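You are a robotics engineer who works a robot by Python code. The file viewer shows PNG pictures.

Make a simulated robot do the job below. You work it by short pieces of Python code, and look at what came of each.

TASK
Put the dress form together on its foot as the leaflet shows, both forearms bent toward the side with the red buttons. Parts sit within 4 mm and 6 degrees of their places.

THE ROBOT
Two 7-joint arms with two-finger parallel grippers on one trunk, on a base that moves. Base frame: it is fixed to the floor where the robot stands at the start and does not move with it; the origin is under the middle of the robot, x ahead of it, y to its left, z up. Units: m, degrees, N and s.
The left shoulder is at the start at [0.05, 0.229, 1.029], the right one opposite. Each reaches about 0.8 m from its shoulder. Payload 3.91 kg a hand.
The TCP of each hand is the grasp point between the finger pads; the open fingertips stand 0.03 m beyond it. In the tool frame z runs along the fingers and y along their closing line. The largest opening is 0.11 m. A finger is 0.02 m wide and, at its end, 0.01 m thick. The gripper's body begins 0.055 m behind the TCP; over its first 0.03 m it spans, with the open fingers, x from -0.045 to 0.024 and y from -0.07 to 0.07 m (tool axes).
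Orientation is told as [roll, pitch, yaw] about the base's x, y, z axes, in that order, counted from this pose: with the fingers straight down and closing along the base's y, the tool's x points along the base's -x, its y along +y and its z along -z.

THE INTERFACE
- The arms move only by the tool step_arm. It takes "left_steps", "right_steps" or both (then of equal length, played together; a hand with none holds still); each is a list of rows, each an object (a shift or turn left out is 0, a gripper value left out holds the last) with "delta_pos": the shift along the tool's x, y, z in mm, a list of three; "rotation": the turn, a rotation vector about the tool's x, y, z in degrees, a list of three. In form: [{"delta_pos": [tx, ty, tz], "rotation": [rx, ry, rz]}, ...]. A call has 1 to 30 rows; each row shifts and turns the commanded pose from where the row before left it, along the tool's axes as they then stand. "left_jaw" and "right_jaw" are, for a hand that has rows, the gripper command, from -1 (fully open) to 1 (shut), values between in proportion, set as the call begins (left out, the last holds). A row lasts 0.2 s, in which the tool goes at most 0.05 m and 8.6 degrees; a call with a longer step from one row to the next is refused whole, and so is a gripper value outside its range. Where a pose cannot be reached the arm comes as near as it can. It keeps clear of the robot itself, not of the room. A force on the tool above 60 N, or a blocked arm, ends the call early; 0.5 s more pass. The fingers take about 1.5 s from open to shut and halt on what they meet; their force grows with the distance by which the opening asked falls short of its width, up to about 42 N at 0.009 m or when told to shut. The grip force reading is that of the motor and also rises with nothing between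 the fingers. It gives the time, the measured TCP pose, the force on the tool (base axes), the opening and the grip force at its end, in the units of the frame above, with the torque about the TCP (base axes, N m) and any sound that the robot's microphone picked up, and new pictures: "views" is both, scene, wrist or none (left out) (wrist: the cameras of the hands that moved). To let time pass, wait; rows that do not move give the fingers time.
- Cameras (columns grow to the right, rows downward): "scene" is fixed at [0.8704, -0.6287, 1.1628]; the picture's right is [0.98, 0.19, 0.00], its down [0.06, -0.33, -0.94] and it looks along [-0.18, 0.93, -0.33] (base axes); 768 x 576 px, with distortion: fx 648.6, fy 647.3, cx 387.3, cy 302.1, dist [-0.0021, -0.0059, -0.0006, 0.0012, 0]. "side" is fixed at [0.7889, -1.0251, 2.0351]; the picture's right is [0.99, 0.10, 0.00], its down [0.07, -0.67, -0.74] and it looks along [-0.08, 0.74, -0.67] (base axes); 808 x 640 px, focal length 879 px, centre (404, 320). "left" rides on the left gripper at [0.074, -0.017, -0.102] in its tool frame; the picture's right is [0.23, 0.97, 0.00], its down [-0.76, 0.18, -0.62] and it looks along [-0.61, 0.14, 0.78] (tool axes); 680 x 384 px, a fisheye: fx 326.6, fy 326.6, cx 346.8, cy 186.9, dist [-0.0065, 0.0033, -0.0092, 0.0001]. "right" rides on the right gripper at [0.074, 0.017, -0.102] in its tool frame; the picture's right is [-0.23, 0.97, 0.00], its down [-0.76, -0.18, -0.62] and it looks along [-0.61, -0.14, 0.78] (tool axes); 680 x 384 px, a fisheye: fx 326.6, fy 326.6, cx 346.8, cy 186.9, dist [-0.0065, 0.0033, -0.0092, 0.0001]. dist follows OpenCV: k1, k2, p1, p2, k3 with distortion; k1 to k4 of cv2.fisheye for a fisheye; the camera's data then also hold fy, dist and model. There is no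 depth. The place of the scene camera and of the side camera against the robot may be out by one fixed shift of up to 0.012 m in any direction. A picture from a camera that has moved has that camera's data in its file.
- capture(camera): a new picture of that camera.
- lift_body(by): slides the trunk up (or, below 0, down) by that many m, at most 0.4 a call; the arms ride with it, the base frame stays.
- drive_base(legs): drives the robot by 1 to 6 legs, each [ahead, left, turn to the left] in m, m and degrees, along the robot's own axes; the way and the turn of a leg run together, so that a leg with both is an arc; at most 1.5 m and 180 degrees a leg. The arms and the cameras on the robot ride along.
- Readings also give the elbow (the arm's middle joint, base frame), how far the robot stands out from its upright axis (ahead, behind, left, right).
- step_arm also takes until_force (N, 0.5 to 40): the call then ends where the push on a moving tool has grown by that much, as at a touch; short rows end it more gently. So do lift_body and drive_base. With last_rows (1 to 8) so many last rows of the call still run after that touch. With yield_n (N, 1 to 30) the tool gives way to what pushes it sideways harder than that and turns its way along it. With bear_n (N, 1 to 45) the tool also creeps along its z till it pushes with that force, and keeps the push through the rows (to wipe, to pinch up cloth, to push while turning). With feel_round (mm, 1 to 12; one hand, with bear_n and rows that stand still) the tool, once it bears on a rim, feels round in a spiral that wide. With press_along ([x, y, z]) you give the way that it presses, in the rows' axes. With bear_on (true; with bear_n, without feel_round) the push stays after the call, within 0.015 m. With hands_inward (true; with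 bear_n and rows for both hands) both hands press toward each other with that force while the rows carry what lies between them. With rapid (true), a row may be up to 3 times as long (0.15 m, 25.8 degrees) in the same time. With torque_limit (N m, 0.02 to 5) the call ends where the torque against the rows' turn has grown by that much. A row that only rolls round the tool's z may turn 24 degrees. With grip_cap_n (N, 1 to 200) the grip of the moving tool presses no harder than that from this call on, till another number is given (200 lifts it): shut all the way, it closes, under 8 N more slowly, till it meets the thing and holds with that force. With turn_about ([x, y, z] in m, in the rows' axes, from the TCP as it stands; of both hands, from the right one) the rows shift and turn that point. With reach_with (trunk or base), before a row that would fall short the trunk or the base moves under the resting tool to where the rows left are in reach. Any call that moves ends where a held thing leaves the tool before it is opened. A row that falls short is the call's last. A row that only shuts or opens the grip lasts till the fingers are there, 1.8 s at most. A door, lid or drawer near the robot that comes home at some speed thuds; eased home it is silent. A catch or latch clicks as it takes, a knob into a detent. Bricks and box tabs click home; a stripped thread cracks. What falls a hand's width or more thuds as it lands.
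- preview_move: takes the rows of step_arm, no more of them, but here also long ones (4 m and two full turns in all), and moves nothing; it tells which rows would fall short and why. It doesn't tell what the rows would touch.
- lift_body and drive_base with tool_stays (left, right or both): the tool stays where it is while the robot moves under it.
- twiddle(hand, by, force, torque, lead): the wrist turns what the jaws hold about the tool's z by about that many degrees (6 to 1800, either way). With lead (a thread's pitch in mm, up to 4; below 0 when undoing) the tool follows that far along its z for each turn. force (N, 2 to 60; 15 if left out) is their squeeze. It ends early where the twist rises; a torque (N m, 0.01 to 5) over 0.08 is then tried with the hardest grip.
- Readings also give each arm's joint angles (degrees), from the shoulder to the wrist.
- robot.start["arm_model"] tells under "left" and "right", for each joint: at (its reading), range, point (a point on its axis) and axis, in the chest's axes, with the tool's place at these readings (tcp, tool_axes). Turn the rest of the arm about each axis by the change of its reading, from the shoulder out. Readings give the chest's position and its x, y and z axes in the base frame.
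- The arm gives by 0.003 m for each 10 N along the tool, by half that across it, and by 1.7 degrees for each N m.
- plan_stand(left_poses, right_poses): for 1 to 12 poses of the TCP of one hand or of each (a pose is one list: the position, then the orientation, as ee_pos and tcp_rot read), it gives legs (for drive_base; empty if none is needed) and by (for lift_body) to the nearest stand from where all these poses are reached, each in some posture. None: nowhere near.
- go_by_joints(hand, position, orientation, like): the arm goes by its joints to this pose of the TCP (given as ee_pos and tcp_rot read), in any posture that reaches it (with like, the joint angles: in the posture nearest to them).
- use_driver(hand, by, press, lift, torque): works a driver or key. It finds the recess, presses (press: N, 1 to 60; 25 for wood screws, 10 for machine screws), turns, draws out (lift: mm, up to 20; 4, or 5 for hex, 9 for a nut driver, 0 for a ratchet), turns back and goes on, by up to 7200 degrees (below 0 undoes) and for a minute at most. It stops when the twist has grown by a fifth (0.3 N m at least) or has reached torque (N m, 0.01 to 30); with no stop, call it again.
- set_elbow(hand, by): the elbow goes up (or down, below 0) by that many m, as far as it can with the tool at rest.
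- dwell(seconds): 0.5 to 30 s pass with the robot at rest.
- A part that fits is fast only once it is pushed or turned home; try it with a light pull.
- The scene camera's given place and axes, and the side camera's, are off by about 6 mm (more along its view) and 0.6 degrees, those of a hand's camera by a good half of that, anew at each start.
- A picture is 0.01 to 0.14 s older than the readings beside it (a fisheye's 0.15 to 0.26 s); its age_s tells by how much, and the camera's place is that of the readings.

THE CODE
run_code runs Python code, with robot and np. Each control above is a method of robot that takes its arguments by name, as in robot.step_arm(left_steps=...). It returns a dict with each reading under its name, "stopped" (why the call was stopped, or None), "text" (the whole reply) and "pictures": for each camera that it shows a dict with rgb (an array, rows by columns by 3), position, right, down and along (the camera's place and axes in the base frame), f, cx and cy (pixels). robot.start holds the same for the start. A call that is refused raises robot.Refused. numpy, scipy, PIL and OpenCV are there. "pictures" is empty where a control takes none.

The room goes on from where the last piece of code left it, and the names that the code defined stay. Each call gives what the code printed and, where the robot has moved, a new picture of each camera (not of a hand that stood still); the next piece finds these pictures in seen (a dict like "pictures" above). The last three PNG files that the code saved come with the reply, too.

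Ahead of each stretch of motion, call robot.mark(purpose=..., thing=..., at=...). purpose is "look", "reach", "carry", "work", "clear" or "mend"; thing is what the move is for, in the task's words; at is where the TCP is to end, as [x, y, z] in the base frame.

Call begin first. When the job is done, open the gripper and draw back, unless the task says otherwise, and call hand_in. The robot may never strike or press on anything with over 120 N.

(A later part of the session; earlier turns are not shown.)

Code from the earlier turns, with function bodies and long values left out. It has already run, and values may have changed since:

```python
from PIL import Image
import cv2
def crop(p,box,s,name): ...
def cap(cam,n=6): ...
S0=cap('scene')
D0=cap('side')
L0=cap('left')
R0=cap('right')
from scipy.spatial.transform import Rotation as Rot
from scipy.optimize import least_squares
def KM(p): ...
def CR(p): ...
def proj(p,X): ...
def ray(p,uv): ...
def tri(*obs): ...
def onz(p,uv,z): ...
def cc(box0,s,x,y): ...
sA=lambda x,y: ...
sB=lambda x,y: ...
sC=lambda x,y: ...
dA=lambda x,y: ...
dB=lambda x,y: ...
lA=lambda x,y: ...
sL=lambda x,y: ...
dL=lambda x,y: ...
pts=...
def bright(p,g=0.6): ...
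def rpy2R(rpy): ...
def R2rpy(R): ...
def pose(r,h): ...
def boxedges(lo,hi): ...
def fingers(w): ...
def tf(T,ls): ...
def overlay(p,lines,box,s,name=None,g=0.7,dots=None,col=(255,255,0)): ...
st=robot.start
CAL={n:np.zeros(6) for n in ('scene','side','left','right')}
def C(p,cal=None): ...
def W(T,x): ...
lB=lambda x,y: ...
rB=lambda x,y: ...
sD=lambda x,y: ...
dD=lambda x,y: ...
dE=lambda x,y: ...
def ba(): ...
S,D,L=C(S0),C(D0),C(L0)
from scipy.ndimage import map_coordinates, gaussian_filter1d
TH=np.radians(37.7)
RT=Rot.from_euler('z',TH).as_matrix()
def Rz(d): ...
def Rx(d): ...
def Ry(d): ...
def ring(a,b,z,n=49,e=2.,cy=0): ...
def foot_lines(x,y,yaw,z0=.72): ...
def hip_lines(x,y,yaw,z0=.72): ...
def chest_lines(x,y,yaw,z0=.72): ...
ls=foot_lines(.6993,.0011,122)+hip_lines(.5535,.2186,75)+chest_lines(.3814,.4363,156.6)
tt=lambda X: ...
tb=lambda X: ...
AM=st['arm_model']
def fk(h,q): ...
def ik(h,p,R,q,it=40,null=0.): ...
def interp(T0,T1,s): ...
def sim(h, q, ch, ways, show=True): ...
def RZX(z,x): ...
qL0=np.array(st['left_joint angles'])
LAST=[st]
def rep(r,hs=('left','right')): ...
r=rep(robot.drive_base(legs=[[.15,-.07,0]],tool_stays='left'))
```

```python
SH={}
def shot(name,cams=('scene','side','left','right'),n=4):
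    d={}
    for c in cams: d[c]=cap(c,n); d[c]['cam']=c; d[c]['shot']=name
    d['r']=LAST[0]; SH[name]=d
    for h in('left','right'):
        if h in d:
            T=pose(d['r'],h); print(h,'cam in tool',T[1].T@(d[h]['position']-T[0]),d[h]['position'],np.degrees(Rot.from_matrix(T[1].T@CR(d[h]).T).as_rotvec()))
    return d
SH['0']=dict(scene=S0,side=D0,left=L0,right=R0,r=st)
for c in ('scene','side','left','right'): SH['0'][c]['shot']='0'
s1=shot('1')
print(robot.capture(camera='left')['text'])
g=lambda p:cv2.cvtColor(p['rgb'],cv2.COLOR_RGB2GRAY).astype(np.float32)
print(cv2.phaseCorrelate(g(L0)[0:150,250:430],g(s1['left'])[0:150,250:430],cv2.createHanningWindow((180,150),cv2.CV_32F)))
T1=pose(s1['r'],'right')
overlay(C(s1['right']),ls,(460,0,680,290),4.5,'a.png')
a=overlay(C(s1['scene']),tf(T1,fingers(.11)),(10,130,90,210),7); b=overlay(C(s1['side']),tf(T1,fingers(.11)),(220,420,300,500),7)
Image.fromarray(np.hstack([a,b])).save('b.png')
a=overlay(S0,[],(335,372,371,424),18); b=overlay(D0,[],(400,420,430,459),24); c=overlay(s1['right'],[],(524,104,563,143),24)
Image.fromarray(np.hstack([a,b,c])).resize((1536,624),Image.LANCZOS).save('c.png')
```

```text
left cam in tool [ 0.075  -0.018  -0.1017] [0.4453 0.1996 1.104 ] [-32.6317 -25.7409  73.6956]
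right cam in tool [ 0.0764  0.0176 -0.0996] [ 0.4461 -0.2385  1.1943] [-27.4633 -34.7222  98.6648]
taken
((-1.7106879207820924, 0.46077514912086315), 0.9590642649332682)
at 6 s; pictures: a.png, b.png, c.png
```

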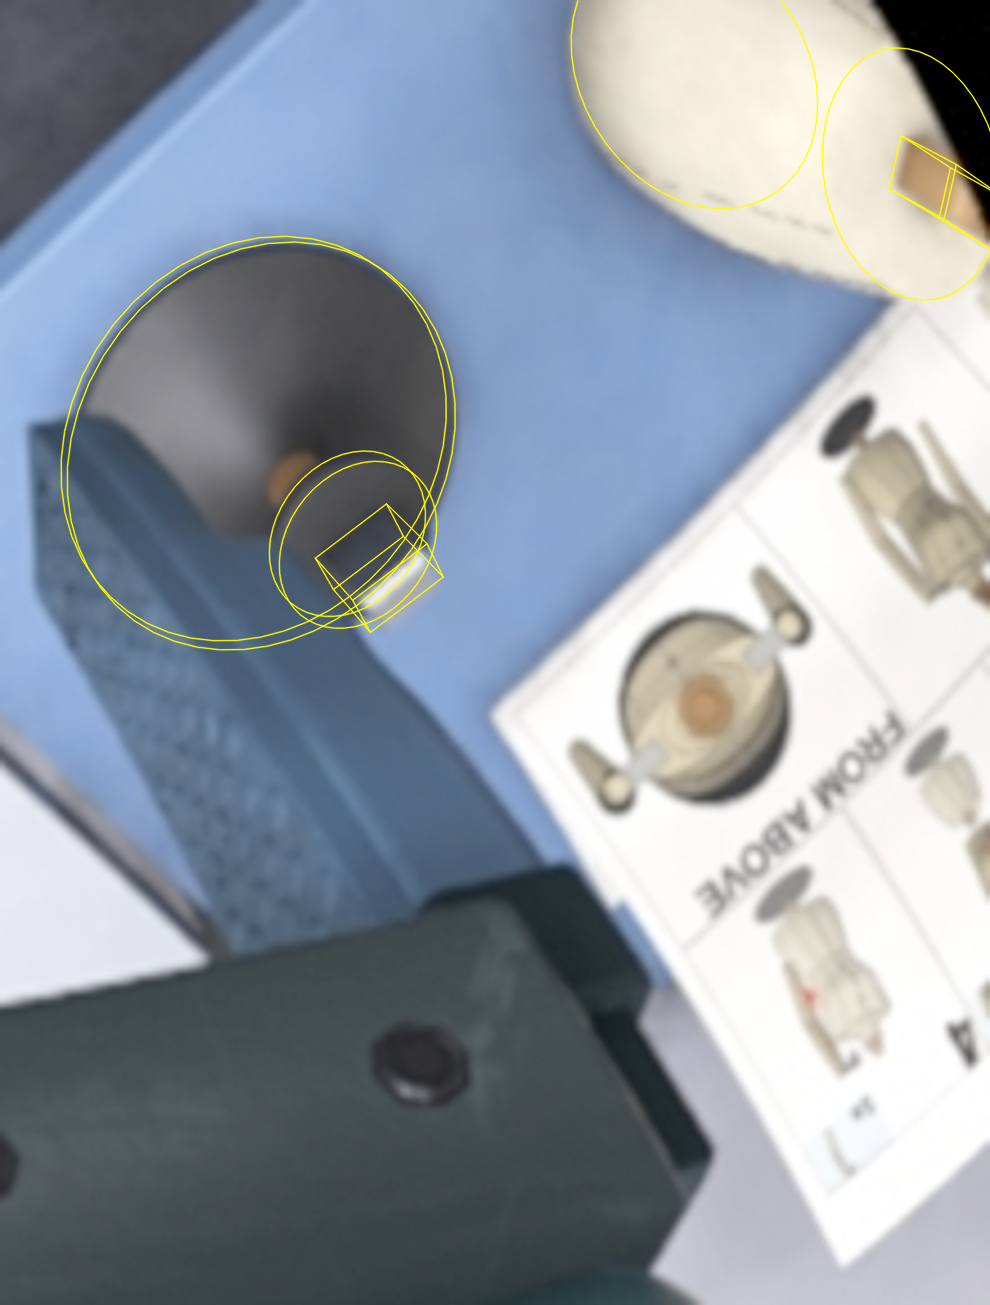

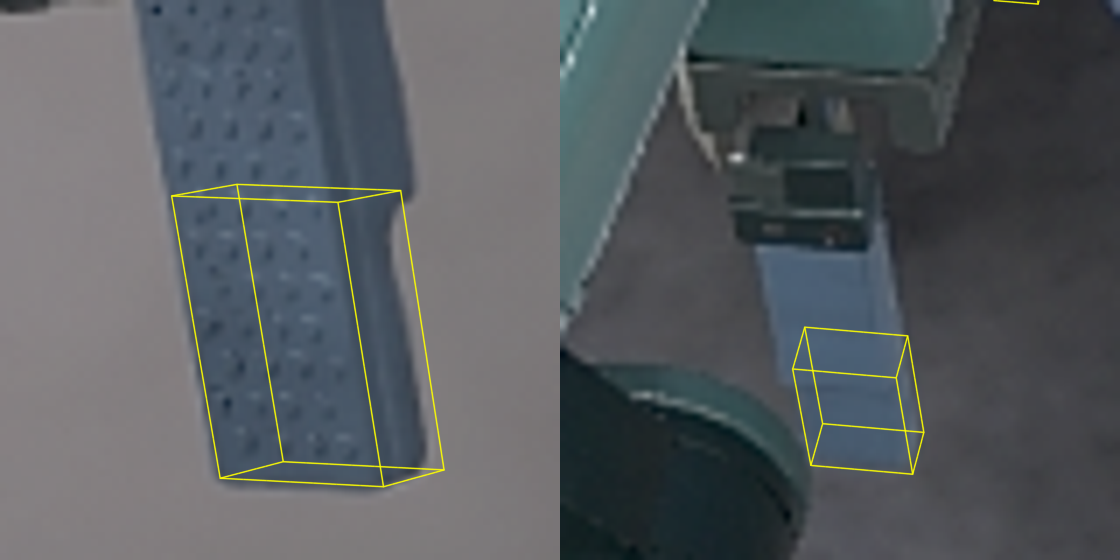

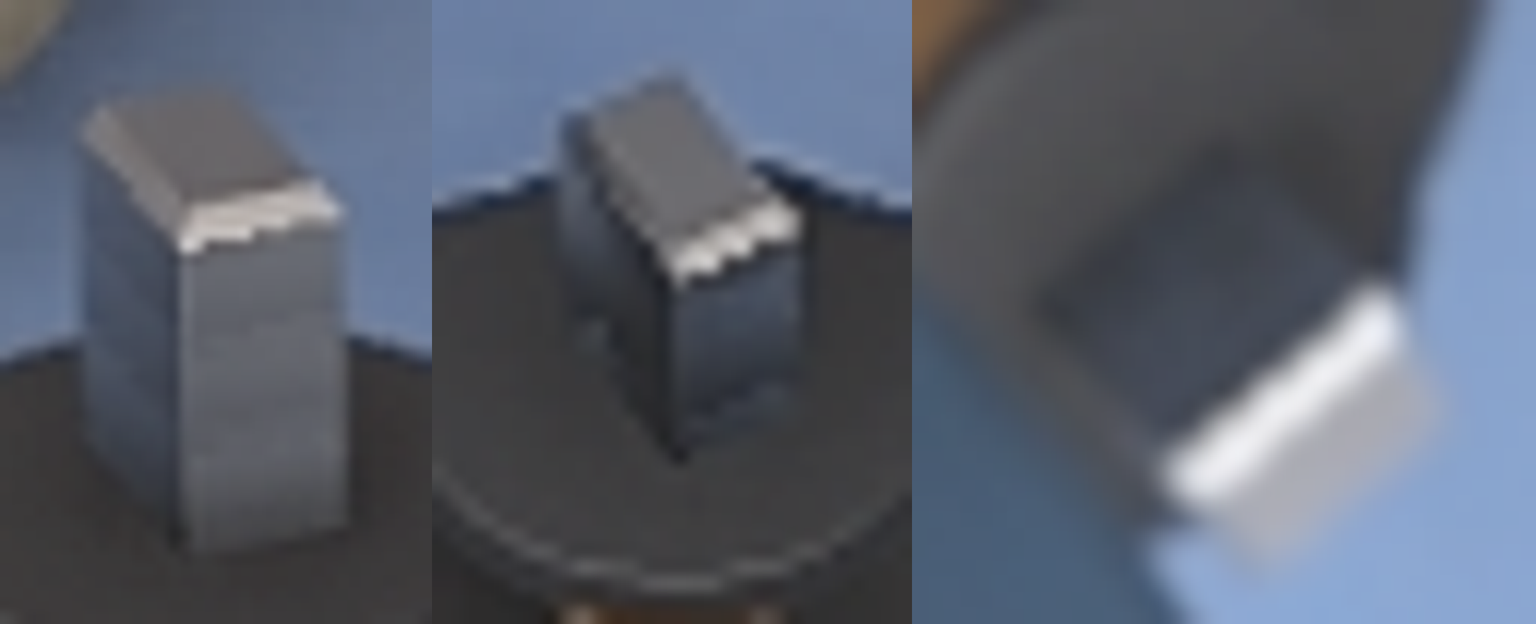

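```python
def camtool(h):
    s=1 if h=='left' else -1; az=np.radians(13.23)*s; t=np.radians(38.5)
    rad=np.array([np.cos(az),-np.sin(az),0]); right=np.array([np.sin(az),np.cos(az),0]); along=-rad*np.sin(t)+np.array([0,0,np.cos(t)])
    return rad*.076+np.array([0,0,-.102]),np.stack([right,np.cross(along,right),along],1)
def tcp_of(p,h):
    c,Rc=camtool(h); R=CR(p).T@Rc.T; return p['position']-R@c,R
def now(h): return tcp_of(robot.capture(camera=h)['pictures'][h],h)
jaw=lambda w: float(np.clip(1-2*w/.11,-1,1))
def path(T0,ways,v=.035,w=7.,n=None,blend=.25):
    Ts=[T0]+[(np.array(p,float),R) for p,R in ways]
    cost=[max(np.linalg.norm(b[0]-a[0])/v,np.degrees(Rot.from_matrix(a[1].T@b[1]).magnitude())/w,1e-3) for a,b in zip(Ts,Ts[1:])]
    cs=np.r_[0,np.cumsum(cost)]; tot=cs[-1]
    def at(s):
        s=np.clip(s,0,tot); i=min(np.searchsorted(cs,s,'right')-1,len(cost)-1); return interp(Ts[i],Ts[i+1],(s-cs[i])/cost[i])
    def sm(s):
        for i in range(1,len(cs)-1):
            d=min(cost[i-1],cost[i])*blend*2*.99 if blend>.25 else min(cost[i-1],cost[i])*blend*2
            if abs(s-cs[i])<d:
                u=(s-cs[i]+d)/(2*d); return interp(interp(at(cs[i]-d),Ts[i],u),interp(Ts[i],at(cs[i]+d),u),u)
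        return at(s)
    if n is None: n=int(np.ceil(tot+1.8))
    wt=np.ones(n)
    if n>=5: wt[[0,-1]]=.35; wt[[1,-2]]=.75
    elif n>=3: wt[[0,-1]]=.5
    return [T0]+[sm(s) for s in np.cumsum(wt)/wt.sum()*tot]
def rows(Ps): return [dict(delta_pos=(a[1].T@(b[0]-a[0])*1000).round(3).tolist(),rotation=np.degrees(Rot.from_matrix(a[1].T@b[1]).as_rotvec()).round(3).tolist()) for a,b in zip(Ps,Ps[1:])]
def show(h):
    T=now(h); print(' true',h,T[0],R2rpy(T[1]).round(2)); return T
def move(h,ways,width=None,v=.035,w=7.,n=None,blend=.25,T0=None,**kw):
    rs=rows(path(T0 or now(h),ways,v,w,n,blend))
    for i in range(0,len(rs),30):
        a={h+'_steps':rs[i:i+30]}
        if width is not None: a[h+'_jaw']=jaw(width)
        r=rep(robot.step_arm(**a,**kw),(h,))
        if r['stopped']: break
    show(h); return r
def prev(h,ways,**k):
    rs=rows(path(now(h),ways,**k)) 
    if len(rs)>30: k['n']=30; rs=rows(path(now(h),ways,**k))
    print(robot.preview_move(**{h+'_steps':rs})['text'])
def grip(h,width,**kw): return rep(robot.step_arm(**{h+'_steps':[dict(delta_pos=[0,0,0])],h+'_jaw':jaw(width)},**kw),(h,))
show('left');show('right')
HP=np.array([.5535,.2186,0]); Z=np.array([0,0,1.])
wy=[(HP+Z*.916,rpy2R([0,0,-15]))]
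prev('left',wy+[(HP+Z*.879,rpy2R([0,0,-15])),(HP+Z*1.0,rpy2R([0,0,-15])),([.699,.001,1.0],rpy2R([0,0,32])),([.699,.001,.95],rpy2R([0,0,32]))])
r=move('left',wy,width=.062)
s2=shot('2')
overlay(C(s2['left']),ls+tf(now('left'),fingers(r['left_width'])),(0,0,680,300),2.3,'a.png');
```

```text
true left [0.5194 0.2172 1.0022] [ 0.11 -0.09 -0.01]
 true right [ 0.5203 -0.256   1.0925] [-0.12 -0.1   0.12]
every row is in reach
t 7.9 stopped None base [0.145, -0.0665, 0.1] chest [0.1493, -0.0685, 1.1702]
left [0.5531, 0.2188, 0.9156] [0.0, 0.2, -14.7] F [-0.9, 0.3, 0.4] T [-0.01, 0.0, 0.04] w 0.0616 g 0.0 q [67.1, 64.1, -74.5, 114.0, 79.0, -89.3, 33.8] elb [0.3415, 0.4308, 1.1136]
["left joints allow a turn about the tool's z of: [200.0, -140.0]"]
 true left [0.5533 0.2196 0.9161] [ -0.     0.18 -14.97]
left cam in tool [ 0.0741 -0.0163 -0.1024] [0.4776 0.2218 1.0183] [-32.4476 -25.8355  73.9296]
right cam in tool [ 0.0765  0.0177 -0.0997] [ 0.4463 -0.2384  1.1943] [-27.465  -34.7329  98.6578]
at 8 s; pictures: scene, left, side, a.png
```

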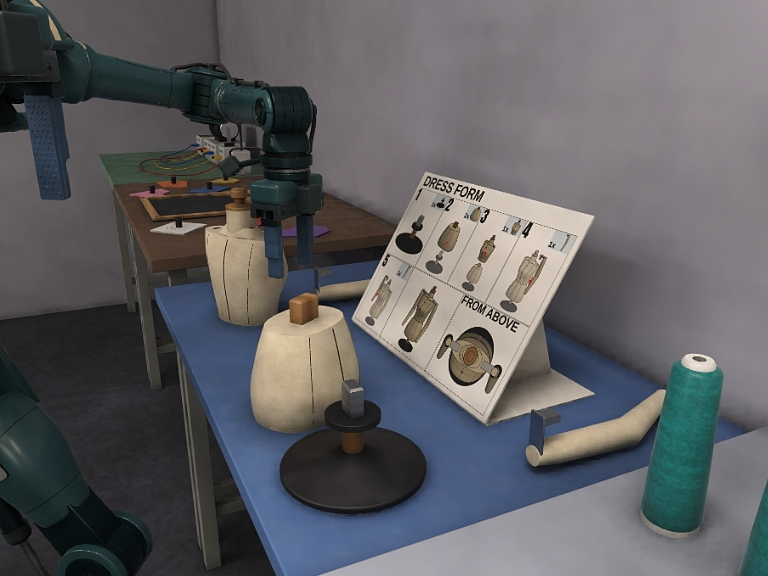

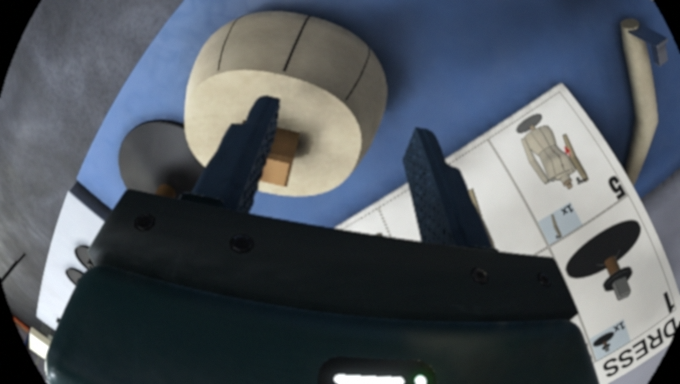

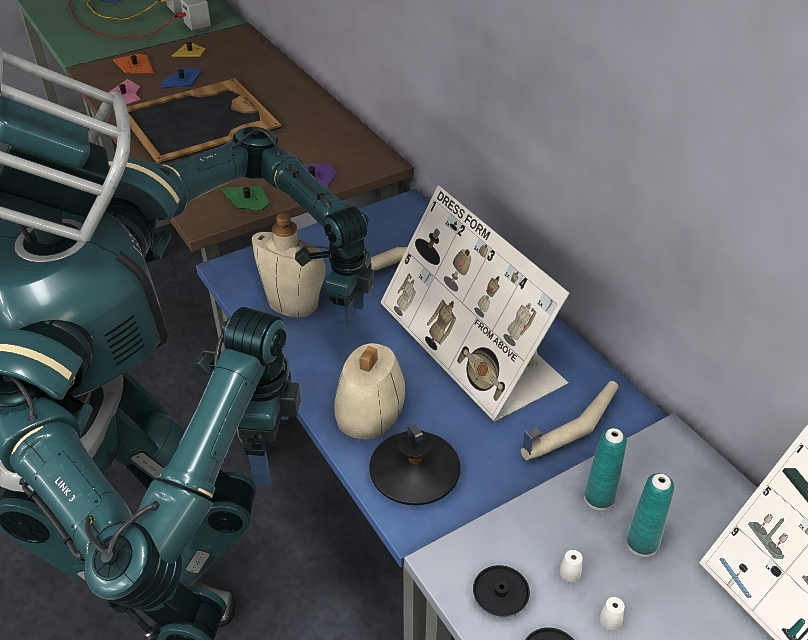

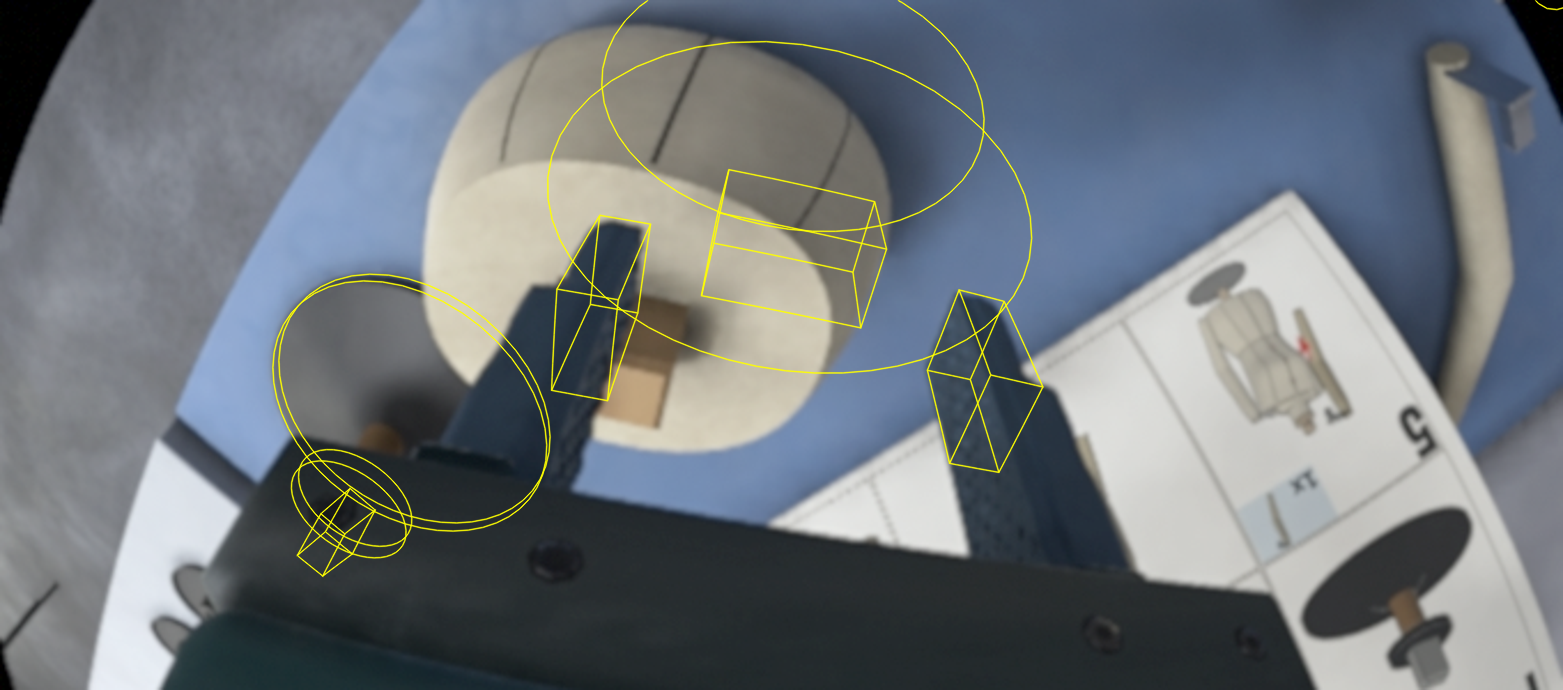

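```python
s2=shot('2')
X,e=tri((C(s2['scene']),(304,297.5)),(C(s2['side']),(369,350.5))); print(X,e)
ls=foot_lines(.6993,.0011,122)+hip_lines(X[0],X[1],75)+chest_lines(.3814,.4363,156.6)
a=overlay(C(s2['scene']),[],(260,280,350,345),9); b=overlay(C(s2['side']),[],(335,332,400,397),9)
Image.fromarray(np.hstack([a,b])).save('a.png')
a=overlay(C(s2['left']),ls,(170,0,400,210),4);b=overlay(C(s2['right']),ls,(520,0,680,210),4)
Image.fromarray(np.hstack([a,b])).save('b.png')
df=lambda a,b:np.clip(np.abs(a['rgb'].astype(int)-b['rgb']).sum(2)*2,0,255).astype(np.uint8)
Image.fromarray(np.hstack([df(s1['scene'],s2['scene']),df(s1['side'],s2['side'])[:576]])).save('c.png')
```

```text
left cam in tool [ 0.0741 -0.0163 -0.1024] [0.4776 0.2218 1.0183] [-32.4476 -25.8355  73.9296]
right cam in tool [ 0.0765  0.0177 -0.0997] [ 0.4463 -0.2384  1.1943] [-27.465  -34.7329  98.6578]
[0.5974 0.146  0.8728] [array([ 0.8, -0.3]), array([-0.6,  0.3])]
at 8 s; pictures: a.png, b.png, c.png
```

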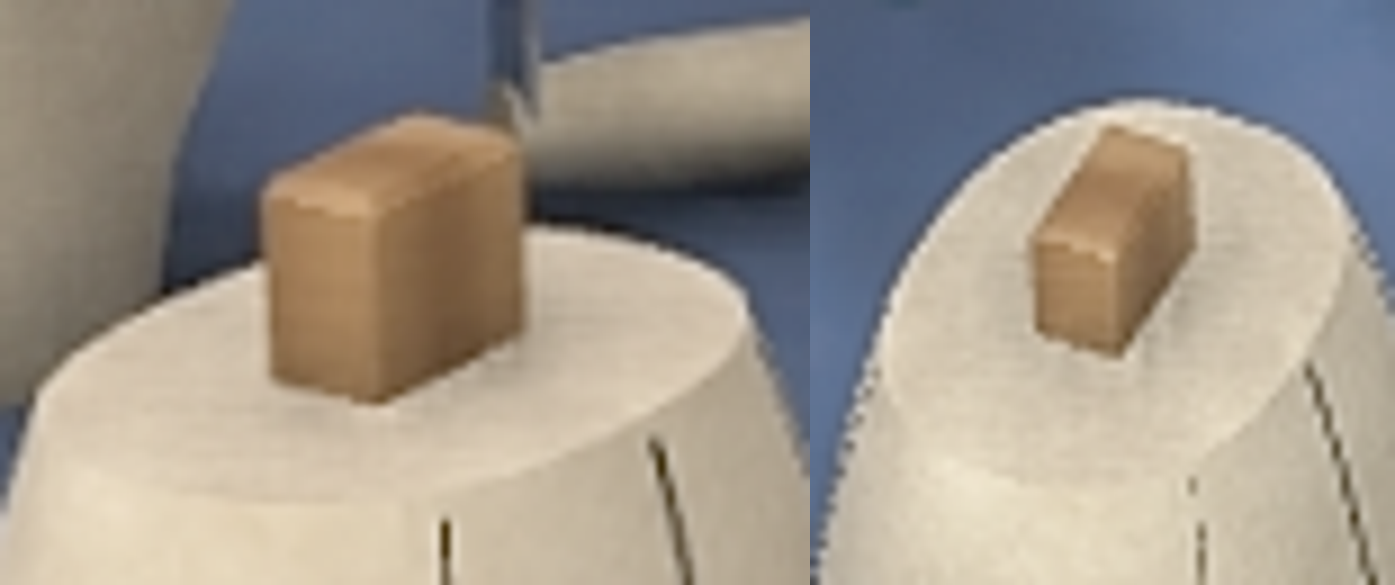

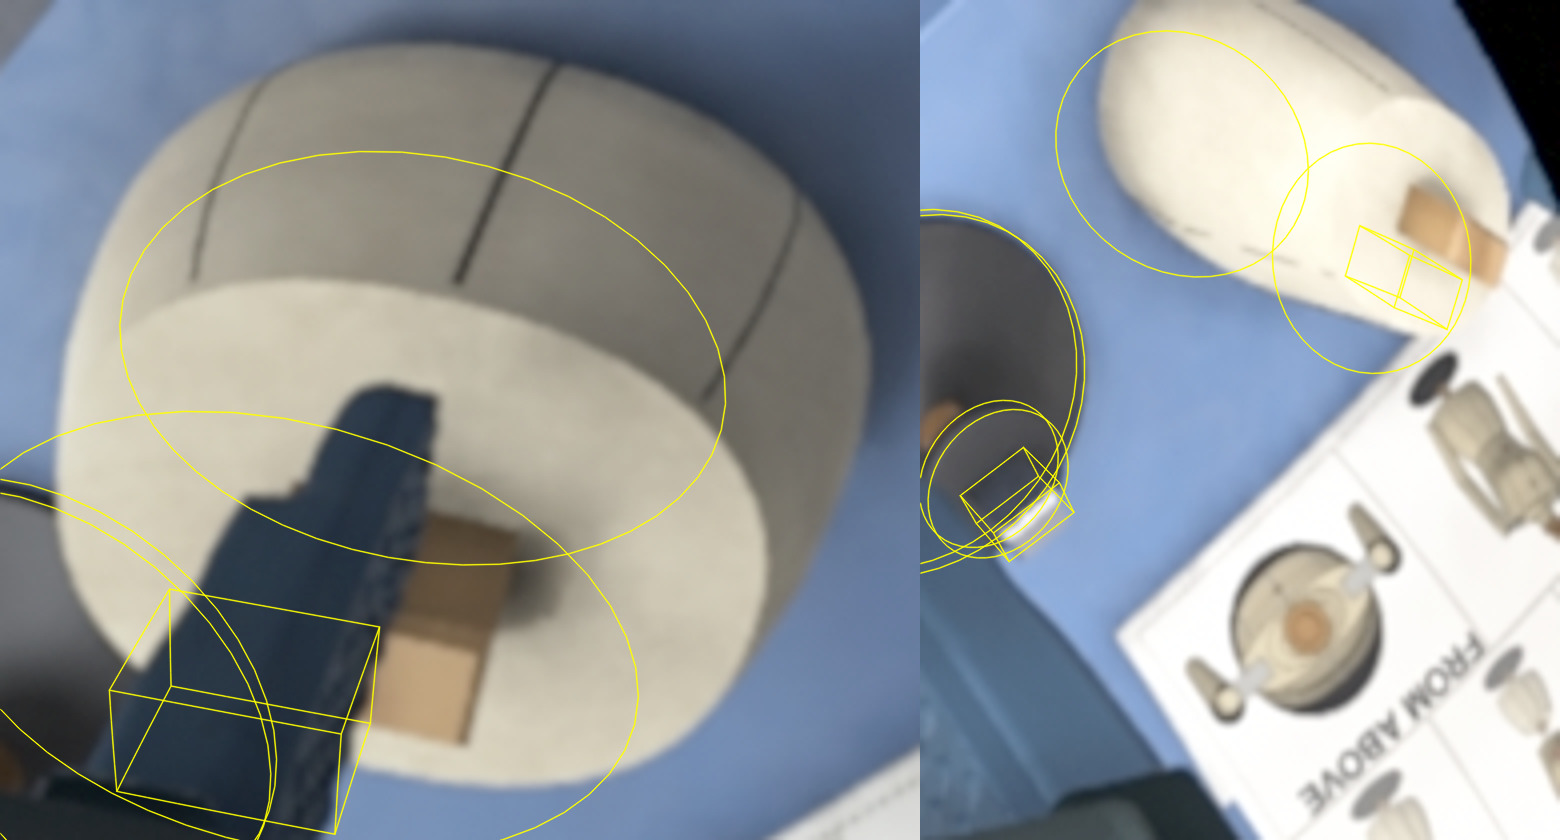

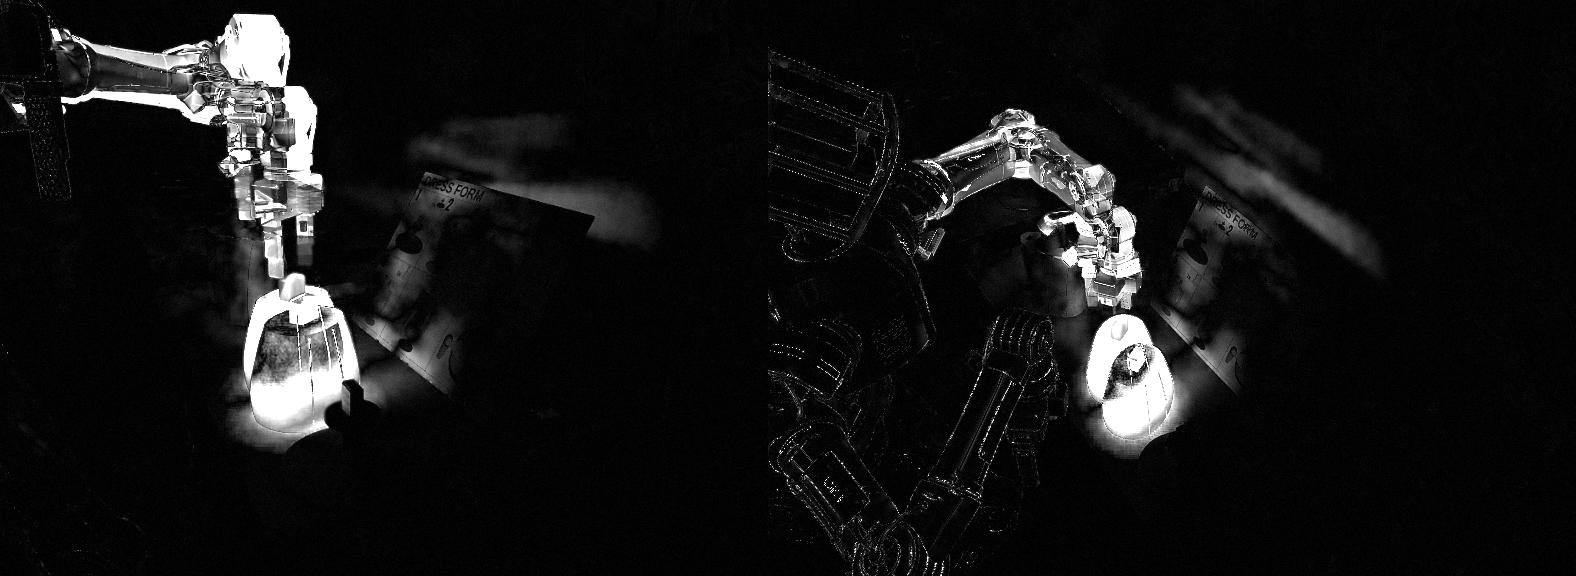

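```python
r=rep(robot.dwell(seconds=1.0),('left',))
s3=shot('3')
Image.fromarray(np.hstack([df(s3['scene'],s2['scene']),df(s3['side'],s2['side'])[:576]])).save('c.png')
a=overlay(C(s3['scene']),[],(260,280,350,345),9); b=overlay(C(s3['side']),[],(335,332,400,397),9)
Image.fromarray(np.hstack([a,b])).save('a.png')
a=overlay(C(s3['left']),ls,(110,0,400,230),3.5);b=overlay(C(s3['right']),ls,(520,0,680,230),3.5)
Image.fromarray(np.hstack([a,b])).save('b.png')
```

```text
t 9.0 stopped None base [0.145, -0.0665, 0.1] chest [0.1494, -0.0685, 1.1702]
left [0.5532, 0.2187, 0.9154] [0.0, 0.2, -14.7] F [0.2, 0.7, -0.3] T [0.0, 0.01, 0.0] w 0.0616 g 0.0 q [67.1, 64.1, -74.5, 114.0, 79.0, -89.3, 33.9] elb [0.3415, 0.4308, 1.1136]
['left_mean force: [-0.21, -0.05, -0.13]', 'right_mean force: [-0.1, 0.17, -0.13]']
left cam in tool [ 0.0741 -0.0164 -0.1023] [0.4777 0.2216 1.018 ] [-32.4573 -25.8178  73.891 ]
right cam in tool [ 0.0764  0.0176 -0.0997] [ 0.4464 -0.2385  1.1943] [-27.4586 -34.7264  98.6593]
at 9 s; pictures: scene, side, c.png, a.png, b.png
```

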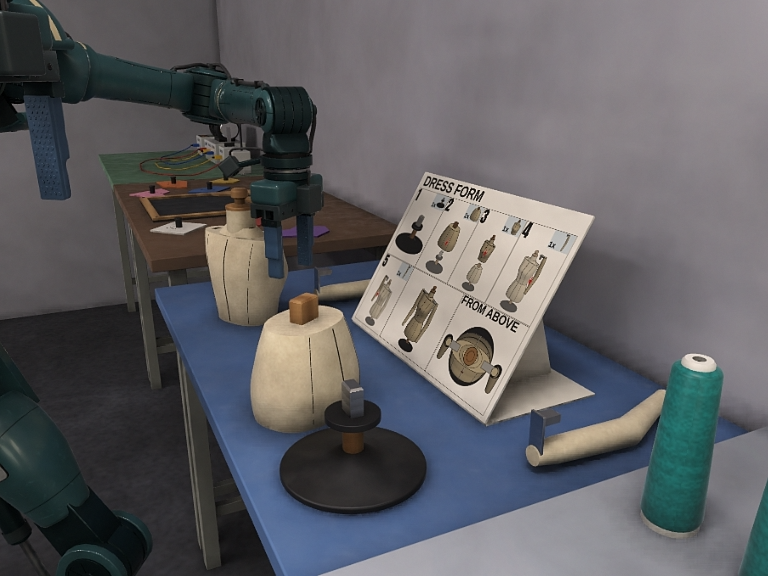

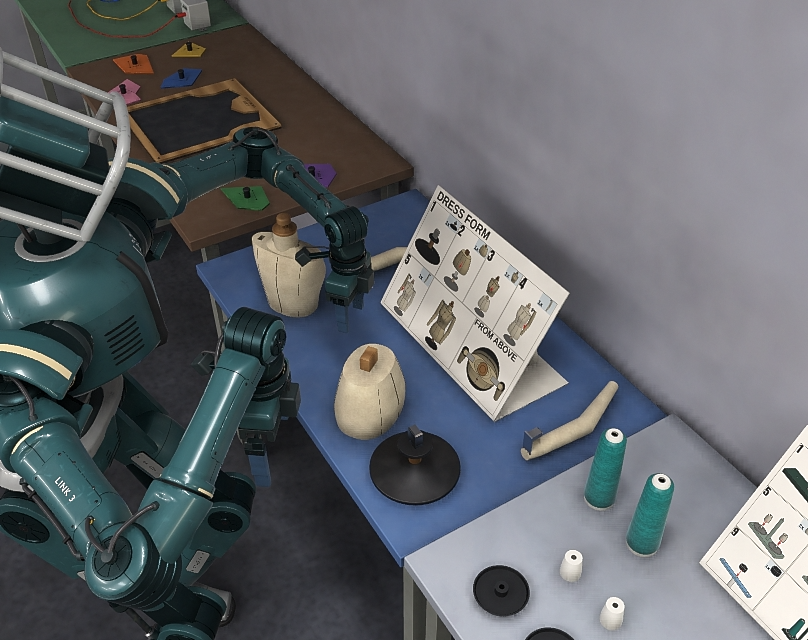

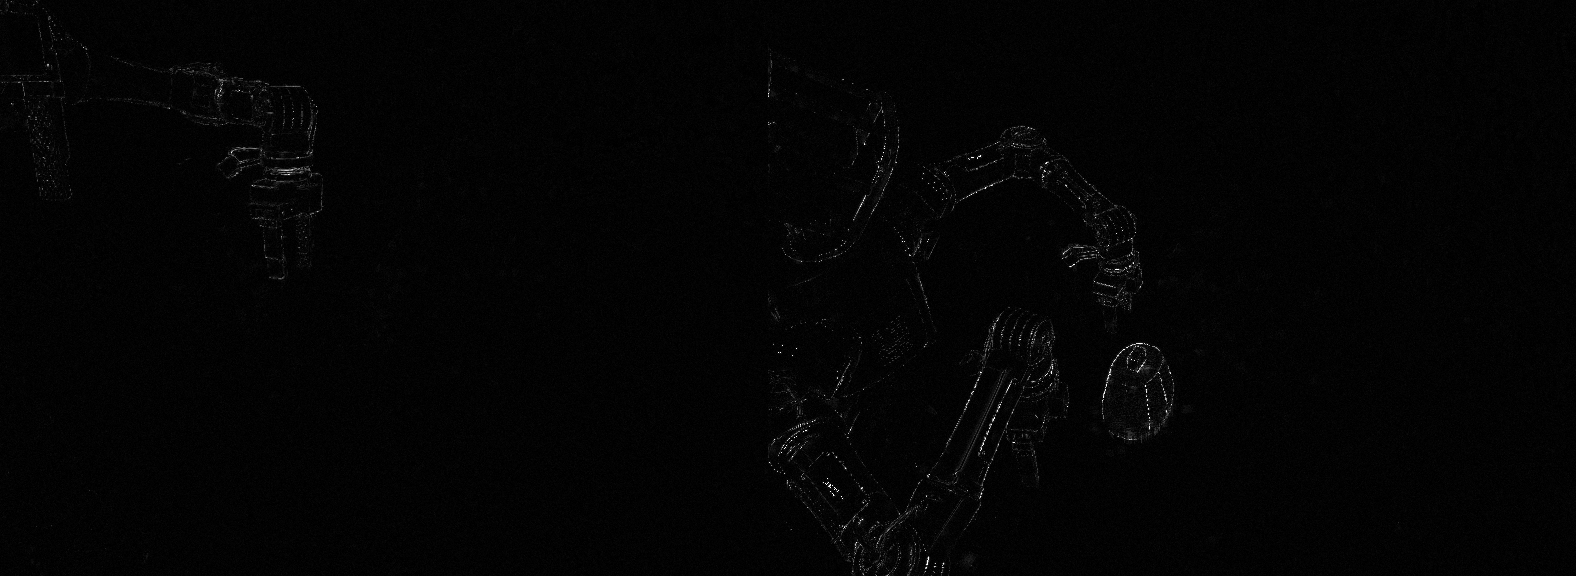

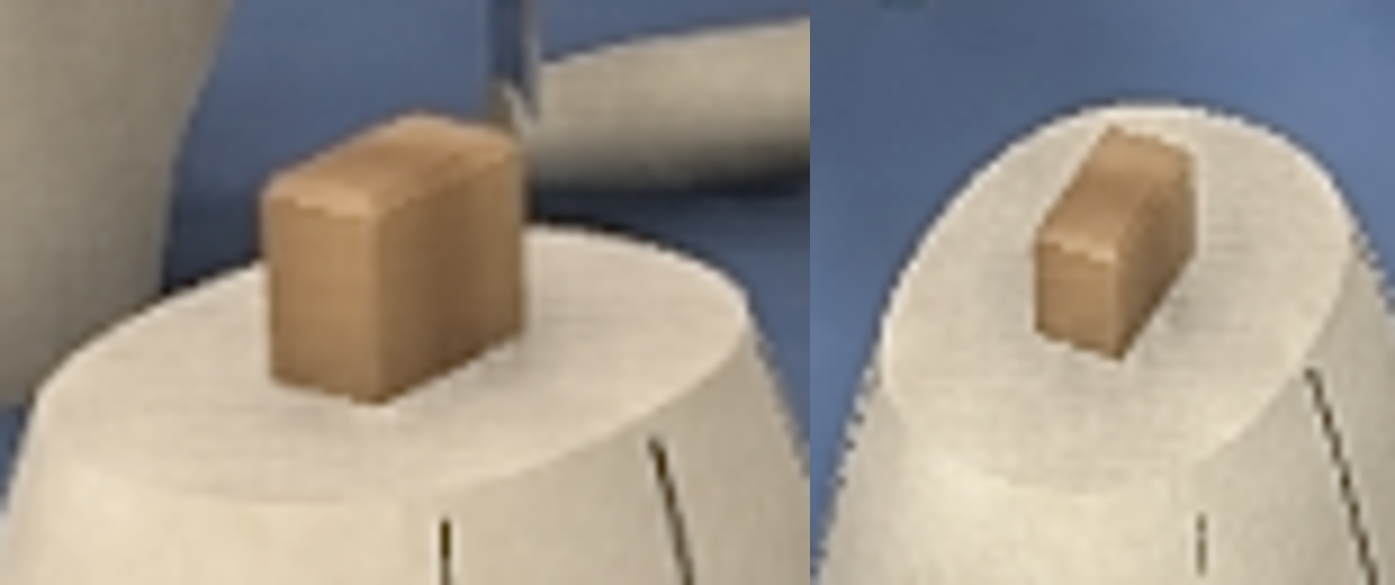

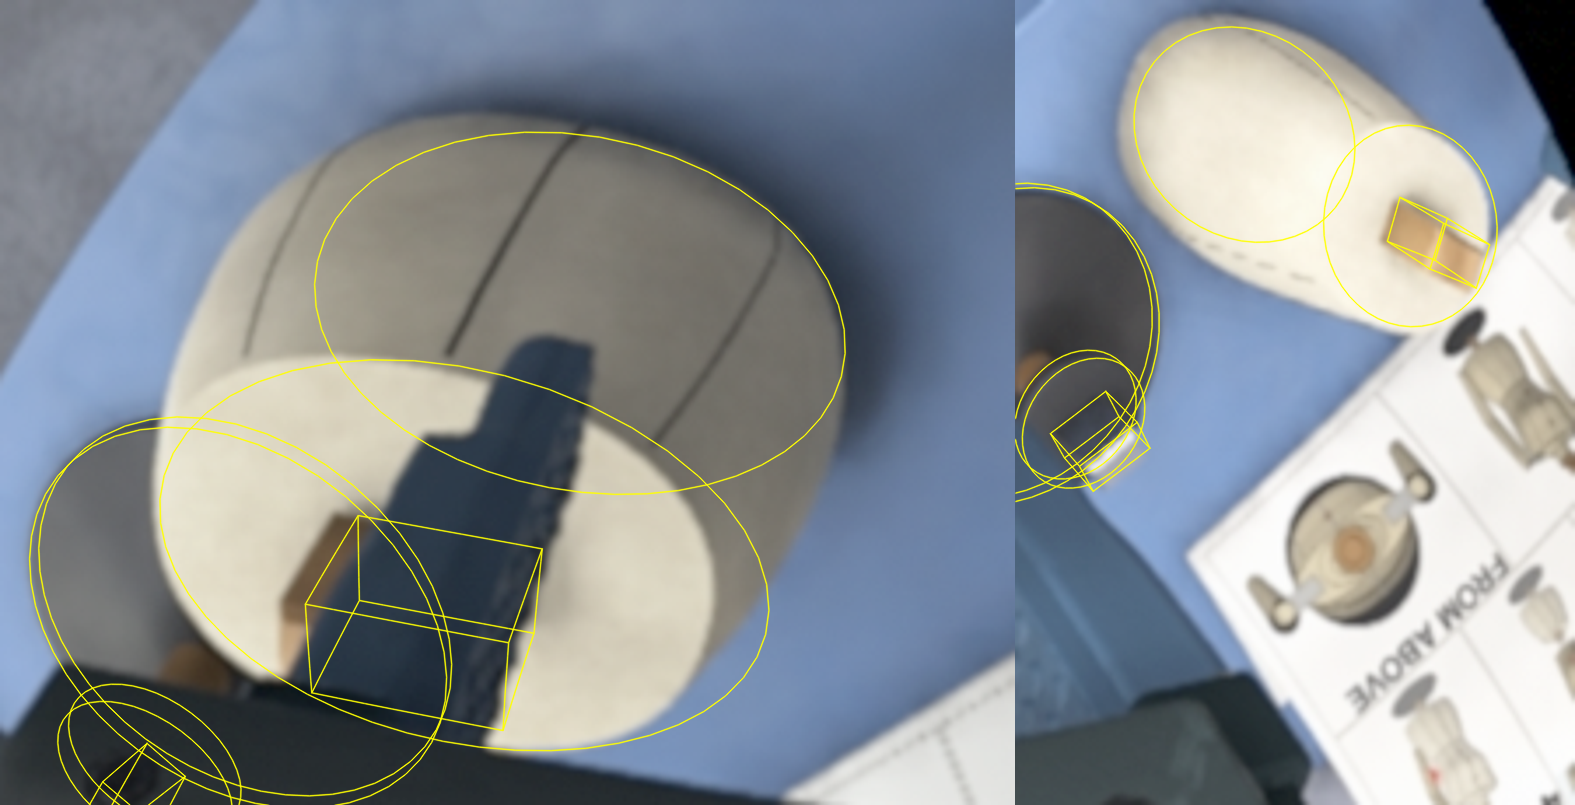

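```python
PAR={};PRI={};OBS={}
def par(n,v,sig,mean=None):
    PAR[n]=np.array(v,float); PRI[n]=(np.array(v if mean is None else mean,float),np.ones(len(PAR[n]))*np.array(sig,float))
for c in CAL: par(c,CAL[c],[.007]*3+[.009]*3 if c in('scene','side') else [.0022]*3+[.005]*3,np.zeros(6))
def solve(free=None,verbose=True,keys=None):
    free=free or list(PAR); ix=np.cumsum([0]+[len(PAR[n]) for n in free]); keys=keys or list(OBS)
    def un(x):
        P=dict(PAR); P.update({n:x[ix[i]:ix[i+1]] for i,n in enumerate(free)}); return P
    def res(x):
        P=un(x); r=np.concatenate([np.ravel(OBS[k](P)) for k in keys]); r=np.sign(r)*np.sqrt(2*(np.sqrt(1+r*r)-1))
        return np.concatenate([(P[n]-PRI[n][0])/PRI[n][1] for n in free]+[r])
    s=least_squares(res,np.concatenate([PAR[n] for n in free]),x_scale='jac',diff_step=None,max_nfev=25,ftol=1e-5)
    PAR.update(un(s.x)); sd=np.sqrt(np.diag(np.linalg.pinv(s.jac.T@s.jac,rcond=1e-18)))
    for c in CAL: CAL[c]=PAR[c]
    if verbose:
        for i,n in enumerate(free):
            if not n.startswith('p:'): print(n,PAR[n],'+-',sd[ix[i]:ix[i+1]])
        print({k:round(float(np.sqrt(np.mean(np.square(OBS[k](PAR))))),1) for k in keys})
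def obs_pts(name,p,fn,uv,sig=.6):
    uv=np.array(uv,float); OBS[name]=lambda P:(proj(C(p,P),fn(P))-uv)/sig
def free_pt(n,views,sig=.7):
    if 'p:'+n not in PAR: par('p:'+n,tri(*[(C(p),uv) for p,uv in views])[0],1.)
    for p,uv in views: obs_pts(n+'@'+p['cam'][0:2]+p['shot'],p,lambda P:P['p:'+n],[uv],sig)
for n,v in pts.items():
    if n not in('foot top','hip tenon top','tenon base corner'): free_pt(n,v)
def place(v,X): return np.array(X,float)@Rz(v[2]).T+np.array([v[0],v[1],0])
par('foot',[.6993,.0011,122],[.02,.02,10]); par('ften',[.016,.008,.795,.825,.828,.002],[.003,.003,.01,.01,.01,.001])
par('hip0',[.5535,.2186,75],[.02,.02,10]); par('hip3',[.597,.141,75],[.02,.02,10]); par('hten',[.018,.01,.845,.873,.876,.002],[.003,.003,.01,.01,.01,.001])
def ten(d,codes): return [[sx*(d[0]-(d[5] if k==2 else 0)),sy*(d[1]-(d[5] if k==2 else 0)),d[2+k]] for sx,sy,k in codes]
def obs_ten(p,pos,dim,cv,picks,sig=.6):
    codes=list(picks); obs_pts(pos+'T@'+p['cam'][:2]+p['shot'],p,lambda P:place(P[pos],ten(P[dim],codes)),[cv(*picks[c]) for c in codes],sig)
obs_ten(S0,'foot','ften',lambda x,y:cc((335,372),12,x,y),{(-1,1,1):(183,254),(-1,1,0):(190,555),(-1,-1,1):(347,218),(-1,-1,0):(348,527),(1,1,1):(80,135),(1,1,0):(88,440),(-1,1,2):(190,207),(-1,-1,2):(318,180),(1,1,2):(105,105),(1,-1,2):(228,84)})
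obs_ten(D0,'foot','ften',lambda x,y:cc((400,420),16,x-432,y),{(-1,1,1):(678,287),(-1,1,0):(684,462),(-1,-1,1):(806,232),(-1,-1,0):(805,412),(1,1,1):(556,122),(-1,1,2):(680,245),(-1,-1,2):(780,193),(1,1,2):(582,108),(1,-1,2):(677,68)})
obs_ten(s1['right'],'foot','ften',lambda x,y:cc((524,104),16,x-912,y),{(-1,1,0):(1037,310),(1,1,0):(1235,140),(-1,1,1):(1155,465),(1,1,1):(1375,283),(-1,1,2):(1205,510),(1,1,2):(1405,335),(1,-1,2):(1455,405),(-1,-1,2):(1265,578)},1.)
obs_ten(s3['scene'],'hip3','hten',lambda x,y:cc((260,280),9,x,y),{(-1,1,0):(272,380),(-1,-1,0):(379,405),(1,-1,0):(526,330),(-1,1,1):(262,200),(-1,-1,1):(374,220),(1,-1,1):(521,152)})
obs_ten(s3['side'],'hip3','hten',lambda x,y:cc((335,332),9,x-810,y),{(-1,1,0):(1038,332),(-1,-1,0):(1122,360),(1,-1,0):(1197,245),(-1,1,1):(1032,240),(-1,-1,1):(1117,266),(1,-1,1):(1194,155),(1,1,1):(1110,128)})
obs_ten(s3['left'],'hip3','hten',lambda x,y:cc((110,0),3.5,x,y),{(-1,1,0):(332,513),(-1,1,1):(279,598)},1.)
obs_ten(s3['right'],'hip3','hten',lambda x,y:cc((520,0),3.5,x-1015,y),{(-1,1,0):(1396,199),(-1,-1,0):(1381,243)},1.)
obs_ten(L0,'hip0','hten',lB,{(-1,1,0):(766,257),(1,1,0):(894,326),(1,1,1):(900,372),(1,-1,1):(855,438),(-1,-1,1):(717,367)},1.)
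obs_ten(S0,'hip0','hten',sA,{(-1,1,0):(490,602),(-1,-1,0):(555,616),(1,-1,0):(637,575),(-1,1,1):(485,498),(-1,-1,1):(550,508),(1,-1,1):(633,476)})
obs_ten(D0,'hip0','hten',dA,{(-1,1,0):(567,757),(-1,-1,0):(617,774),(1,-1,0):(661,712)})
def edges(p,X,rng=3.,thr=6.):
    uv=proj(C(p),X); t=np.gradient(uv,axis=0); t/=np.linalg.norm(t,axis=1)[:,None]+1e-12; nn=np.stack([t[:,1],-t[:,0]],1)
    s=np.arange(-rng-1.5,rng+1.51,.25); im=p['rgb'].astype(float); prof=0
    for o in(-.7,0,.7):
        Q=uv[:,None]+nn[:,None]*s[None,:,None]+t[:,None]*o
        prof=prof+np.stack([map_coordinates(im[...,c],[Q[...,1],Q[...,0]],order=1,mode='nearest') for c in range(3)],-1)/3
    gm=np.linalg.norm(gaussian_filter1d(prof,2.5,axis=1,order=1),axis=2)*4; gm2=gm.copy(); gm2[:,abs(s)>rng]=0
    k=gm2.argmax(1).clip(1,len(s)-2); i=np.arange(len(k)); a,b,c=gm[i,k-1],gm[i,k],gm[i,k+1]
    ok=(b>thr)&(b>=a)&(b>=c); off=s[k]+.25*.5*(a-c)/np.minimum(a-2*b+c,-1e-9)
    ok&=(uv[:,0]>3)&(uv[:,1]>3)&(uv[:,0]<im.shape[1]-4)&(uv[:,1]<im.shape[0]-4)
    return uv+nn*off[:,None],nn,ok
DOTS={}
def obs_curve(name,p,fn,mask=None,rng=3.,thr=6.,sig=1.):
    X=fn(PAR); e,nn,ok=edges(p,X,rng,thr)
    if mask is not None: ok&=mask(*proj(C(p),X).T)
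    name=name+'@'+p['cam'][:2]+p['shot']; DOTS[name]=e[ok]
    if ok.any(): OBS[name]=lambda P:((proj(C(p,P),fn(P)[ok])-e[ok])*nn[ok]).sum(1)/sig
def dots(p): 
    l=[v for k,v in DOTS.items() if k.endswith('@'+p['cam'][:2]+p['shot'])]
    return np.concatenate(l) if l else None
par('tab',[.72],.01); par('disk',[.084,.006],[.003,.002])
dk0=lambda P:place(P['foot'],ring(P['disk'][0],P['disk'][0],P['tab'][0]+.0005,73)); dk1=lambda P:place(P['foot'],ring(P['disk'][0],P['disk'][0],P['tab'][0]+P['disk'][1],73))
obs_curve('dk0',S0,dk0,lambda u,v:v>475); obs_curve('dk1',S0,dk1,lambda u,v:(v<460)&(abs(u-353)>32))
obs_curve('dk0',D0,dk0,lambda u,v:v>470); obs_curve('dk1',D0,dk1,lambda u,v:(v<464)&(abs(u-415)>12))
obs_curve('dk0',s1['right'],dk0,lambda u,v:(v<88)&(u<555))
obs_curve('dk0',L0,dk0,lambda u,v:(v<105)&(u<198))
obs_curve('dk0',s2['left'],dk0,lambda u,v:(v<150)&(u<178))
TLa,TRa,TRb=tcp_of(L0,'left'),tcp_of(R0,'right'),tcp_of(s1['right'],'right')
par('fing',[.009,.0,.03],[.001,.0007,.001])
def fc(T,w,codes): return lambda P:[W(T,[sx*P['fing'][0],sy*(w/2+P['fing'][1]+o),P['fing'][2]]) for sx,sy,o in codes]
obs_pts('f1',S0,fc(TLa,.11,[(0,-1,.009),(0,1,0)]),[sD(190,424),sD(424,303)]); obs_pts('f2',D0,fc(TLa,.11,[(0,-1,.009)]),[dD(810,475)]); obs_pts('f3',D0,fc(TRa,.11,[(0,-1,.009)]),[dE(1380,408)])
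c4=[(1,-1,0),(-1,-1,0),(1,1,0),(-1,1,0)]
obs_pts('f4',L0,fc(TLa,.11,c4),[lB(415,316),lB(408,432),lB(1229,487),lB(1177,590)],1.); obs_pts('f5',R0,fc(TRa,.11,c4),[rB(149,310),rB(194,402),rB(857,166),rB(860,272)],1.)
obs_pts('f6',s1['scene'],fc(TRb,.11,[(1,1,0),(-1,1,0)]),[cc((10,130),7,217,483),cc((10,130),7,375,491)],.8)
obs_pts('f7',s1['side'],fc(TRb,.11,[(0,-1,.009)]),[cc((220,420),7,855-560,463)])
obs_pts('f8',s2['left'],fc(tcp_of(s2['left'],'left'),.0616,[(1,-1,0),(1,1,0),(-1,1,0)]),[cc((170,0),4,440,397),cc((0,0),2.3,957,293),cc((0,0),2.3,927,368)],1.)
free_pt('leaf BL',[(s2['left'],cc((0,0),2.3,1292,189))],1.5); free_pt('leaf BR',[(s1['right'],cc((460,0),4.5,489,714))],1.5)
free_pt('armL top',[(s2['left'],cc((0,0),2.3,1448,56))],1.)
import time; t0=time.time(); solve(); print(time.time()-t0)
```

```text
scene [-0.0043  0.0049  0.0073 -0.0014 -0.0104 -0.0128] +- [0.0017 0.0014 0.0016 0.0015 0.0018 0.0019]
side [ 0.      0.0062  0.0033 -0.0016 -0.0008  0.0012] +- [0.0029 0.0033 0.0031 0.002  0.0017 0.0021]
left [-0.0004  0.0028  0.0008 -0.0077  0.0087 -0.0008] +- [0.0005 0.0007 0.001  0.0024 0.0027 0.002 ]
right [ 0.0006  0.0006  0.0026 -0.0046 -0.0031 -0.0022] +- [0.0005 0.0007 0.001  0.0026 0.0022 0.0022]
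foot [  0.6994  -0.0001 126.2213] +- [0.0007 0.0008 0.9066]
ften [0.0133 0.008  0.7949 0.8262 0.8299 0.0018] +- [0.0003 0.0002 0.0012 0.0011 0.0011 0.0003]
hip0 [ 0.5526  0.2202 72.3031] +- [0.0005 0.0005 0.8651]
hip3 [ 0.5977  0.1394 71.2774] +- [0.0005 0.0006 1.0012]
hten [0.0179 0.0099 0.8454 0.8734 0.876  0.002 ] +- [0.0003 0.0002 0.001  0.001  0.01   0.001 ]
tab [0.7211] +- [0.0012]
disk [0.085  0.0064] +- [0.0003 0.0008]
fing [0.0093 0.001  0.0297] +- [0.0002 0.0003 0.0008]
{'leaf BL@sc0': 0.4, 'leaf BL@si0': 0.4, 'leaf BL@le0': 0.5, 'leaf BR@sc0': 0.1, 'leaf BR@si0': 0.3, 'leaf TL@sc0': 0.0, 'leaf TL@si0': 0.0, 'leaf TR@sc0': 0.3, 'leaf TR@si0': 0.5, 'leaf base@sc0': 0.2, 'leaf base@si0': 0.4, 'armR top@sc0': 0.1, 'armR top@si0': 0.3, 'armR plate corner@sc0': 0.1, 'armR plate corner@si0': 0.1, 'chest hole L@sc0': 0.0, 'chest hole L@si0': 0.1, 'chest hole R@sc0': 0.3, 'chest hole R@le0': 0.2, 'armL top@si0': 0.2, 'armL top@le0': 0.1, 'armL peg@sc0': 0.3, 'armL peg@si0': 1.5, 'armL peg@le0': 0.3, 'cone@sc0': 0.0, 'cone@si0': 0.1, 'table corner@sc0': 0.5, 'table corner@si0': 0.5, 'purple@sc0': 0.5, 'purple@si0': 0.5, 'footT@sc0': 0.5, 'footT@si0': 0.4, 'footT@ri1': 0.6, 'hip3T@sc3': 0.3, 'hip3T@si3': 0.3, 'hip3T@le3': 0.4, 'hip3T@ri3': 0.2, 'hip0T@le0': 0.4, 'hip0T@sc0': 0.7, 'hip0T@si0': 0.3, 'dk0@sc0': 0.3, 'dk1@sc0': 0.2, 'dk0@si0': 0.1, 'dk1@si0': 0.1, 'dk0@ri1': 0.3, 'dk0@le0': 0.2, 'dk0@le2': 0.3, 'f1': 0.5, 'f2': 0.5, 'f3': 0.2, 'f4': 0.7, 'f5': 0.3, 'f6': 0.5, 'f7': 0.4, 'f8': 0.4, 'leaf BL@le2': 0.2, 'leaf BR@ri1': 0.3, 'armL top@le2': 0.2}
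2.263925075531006
at 9 s; pictures: none, as the robot has not moved
```

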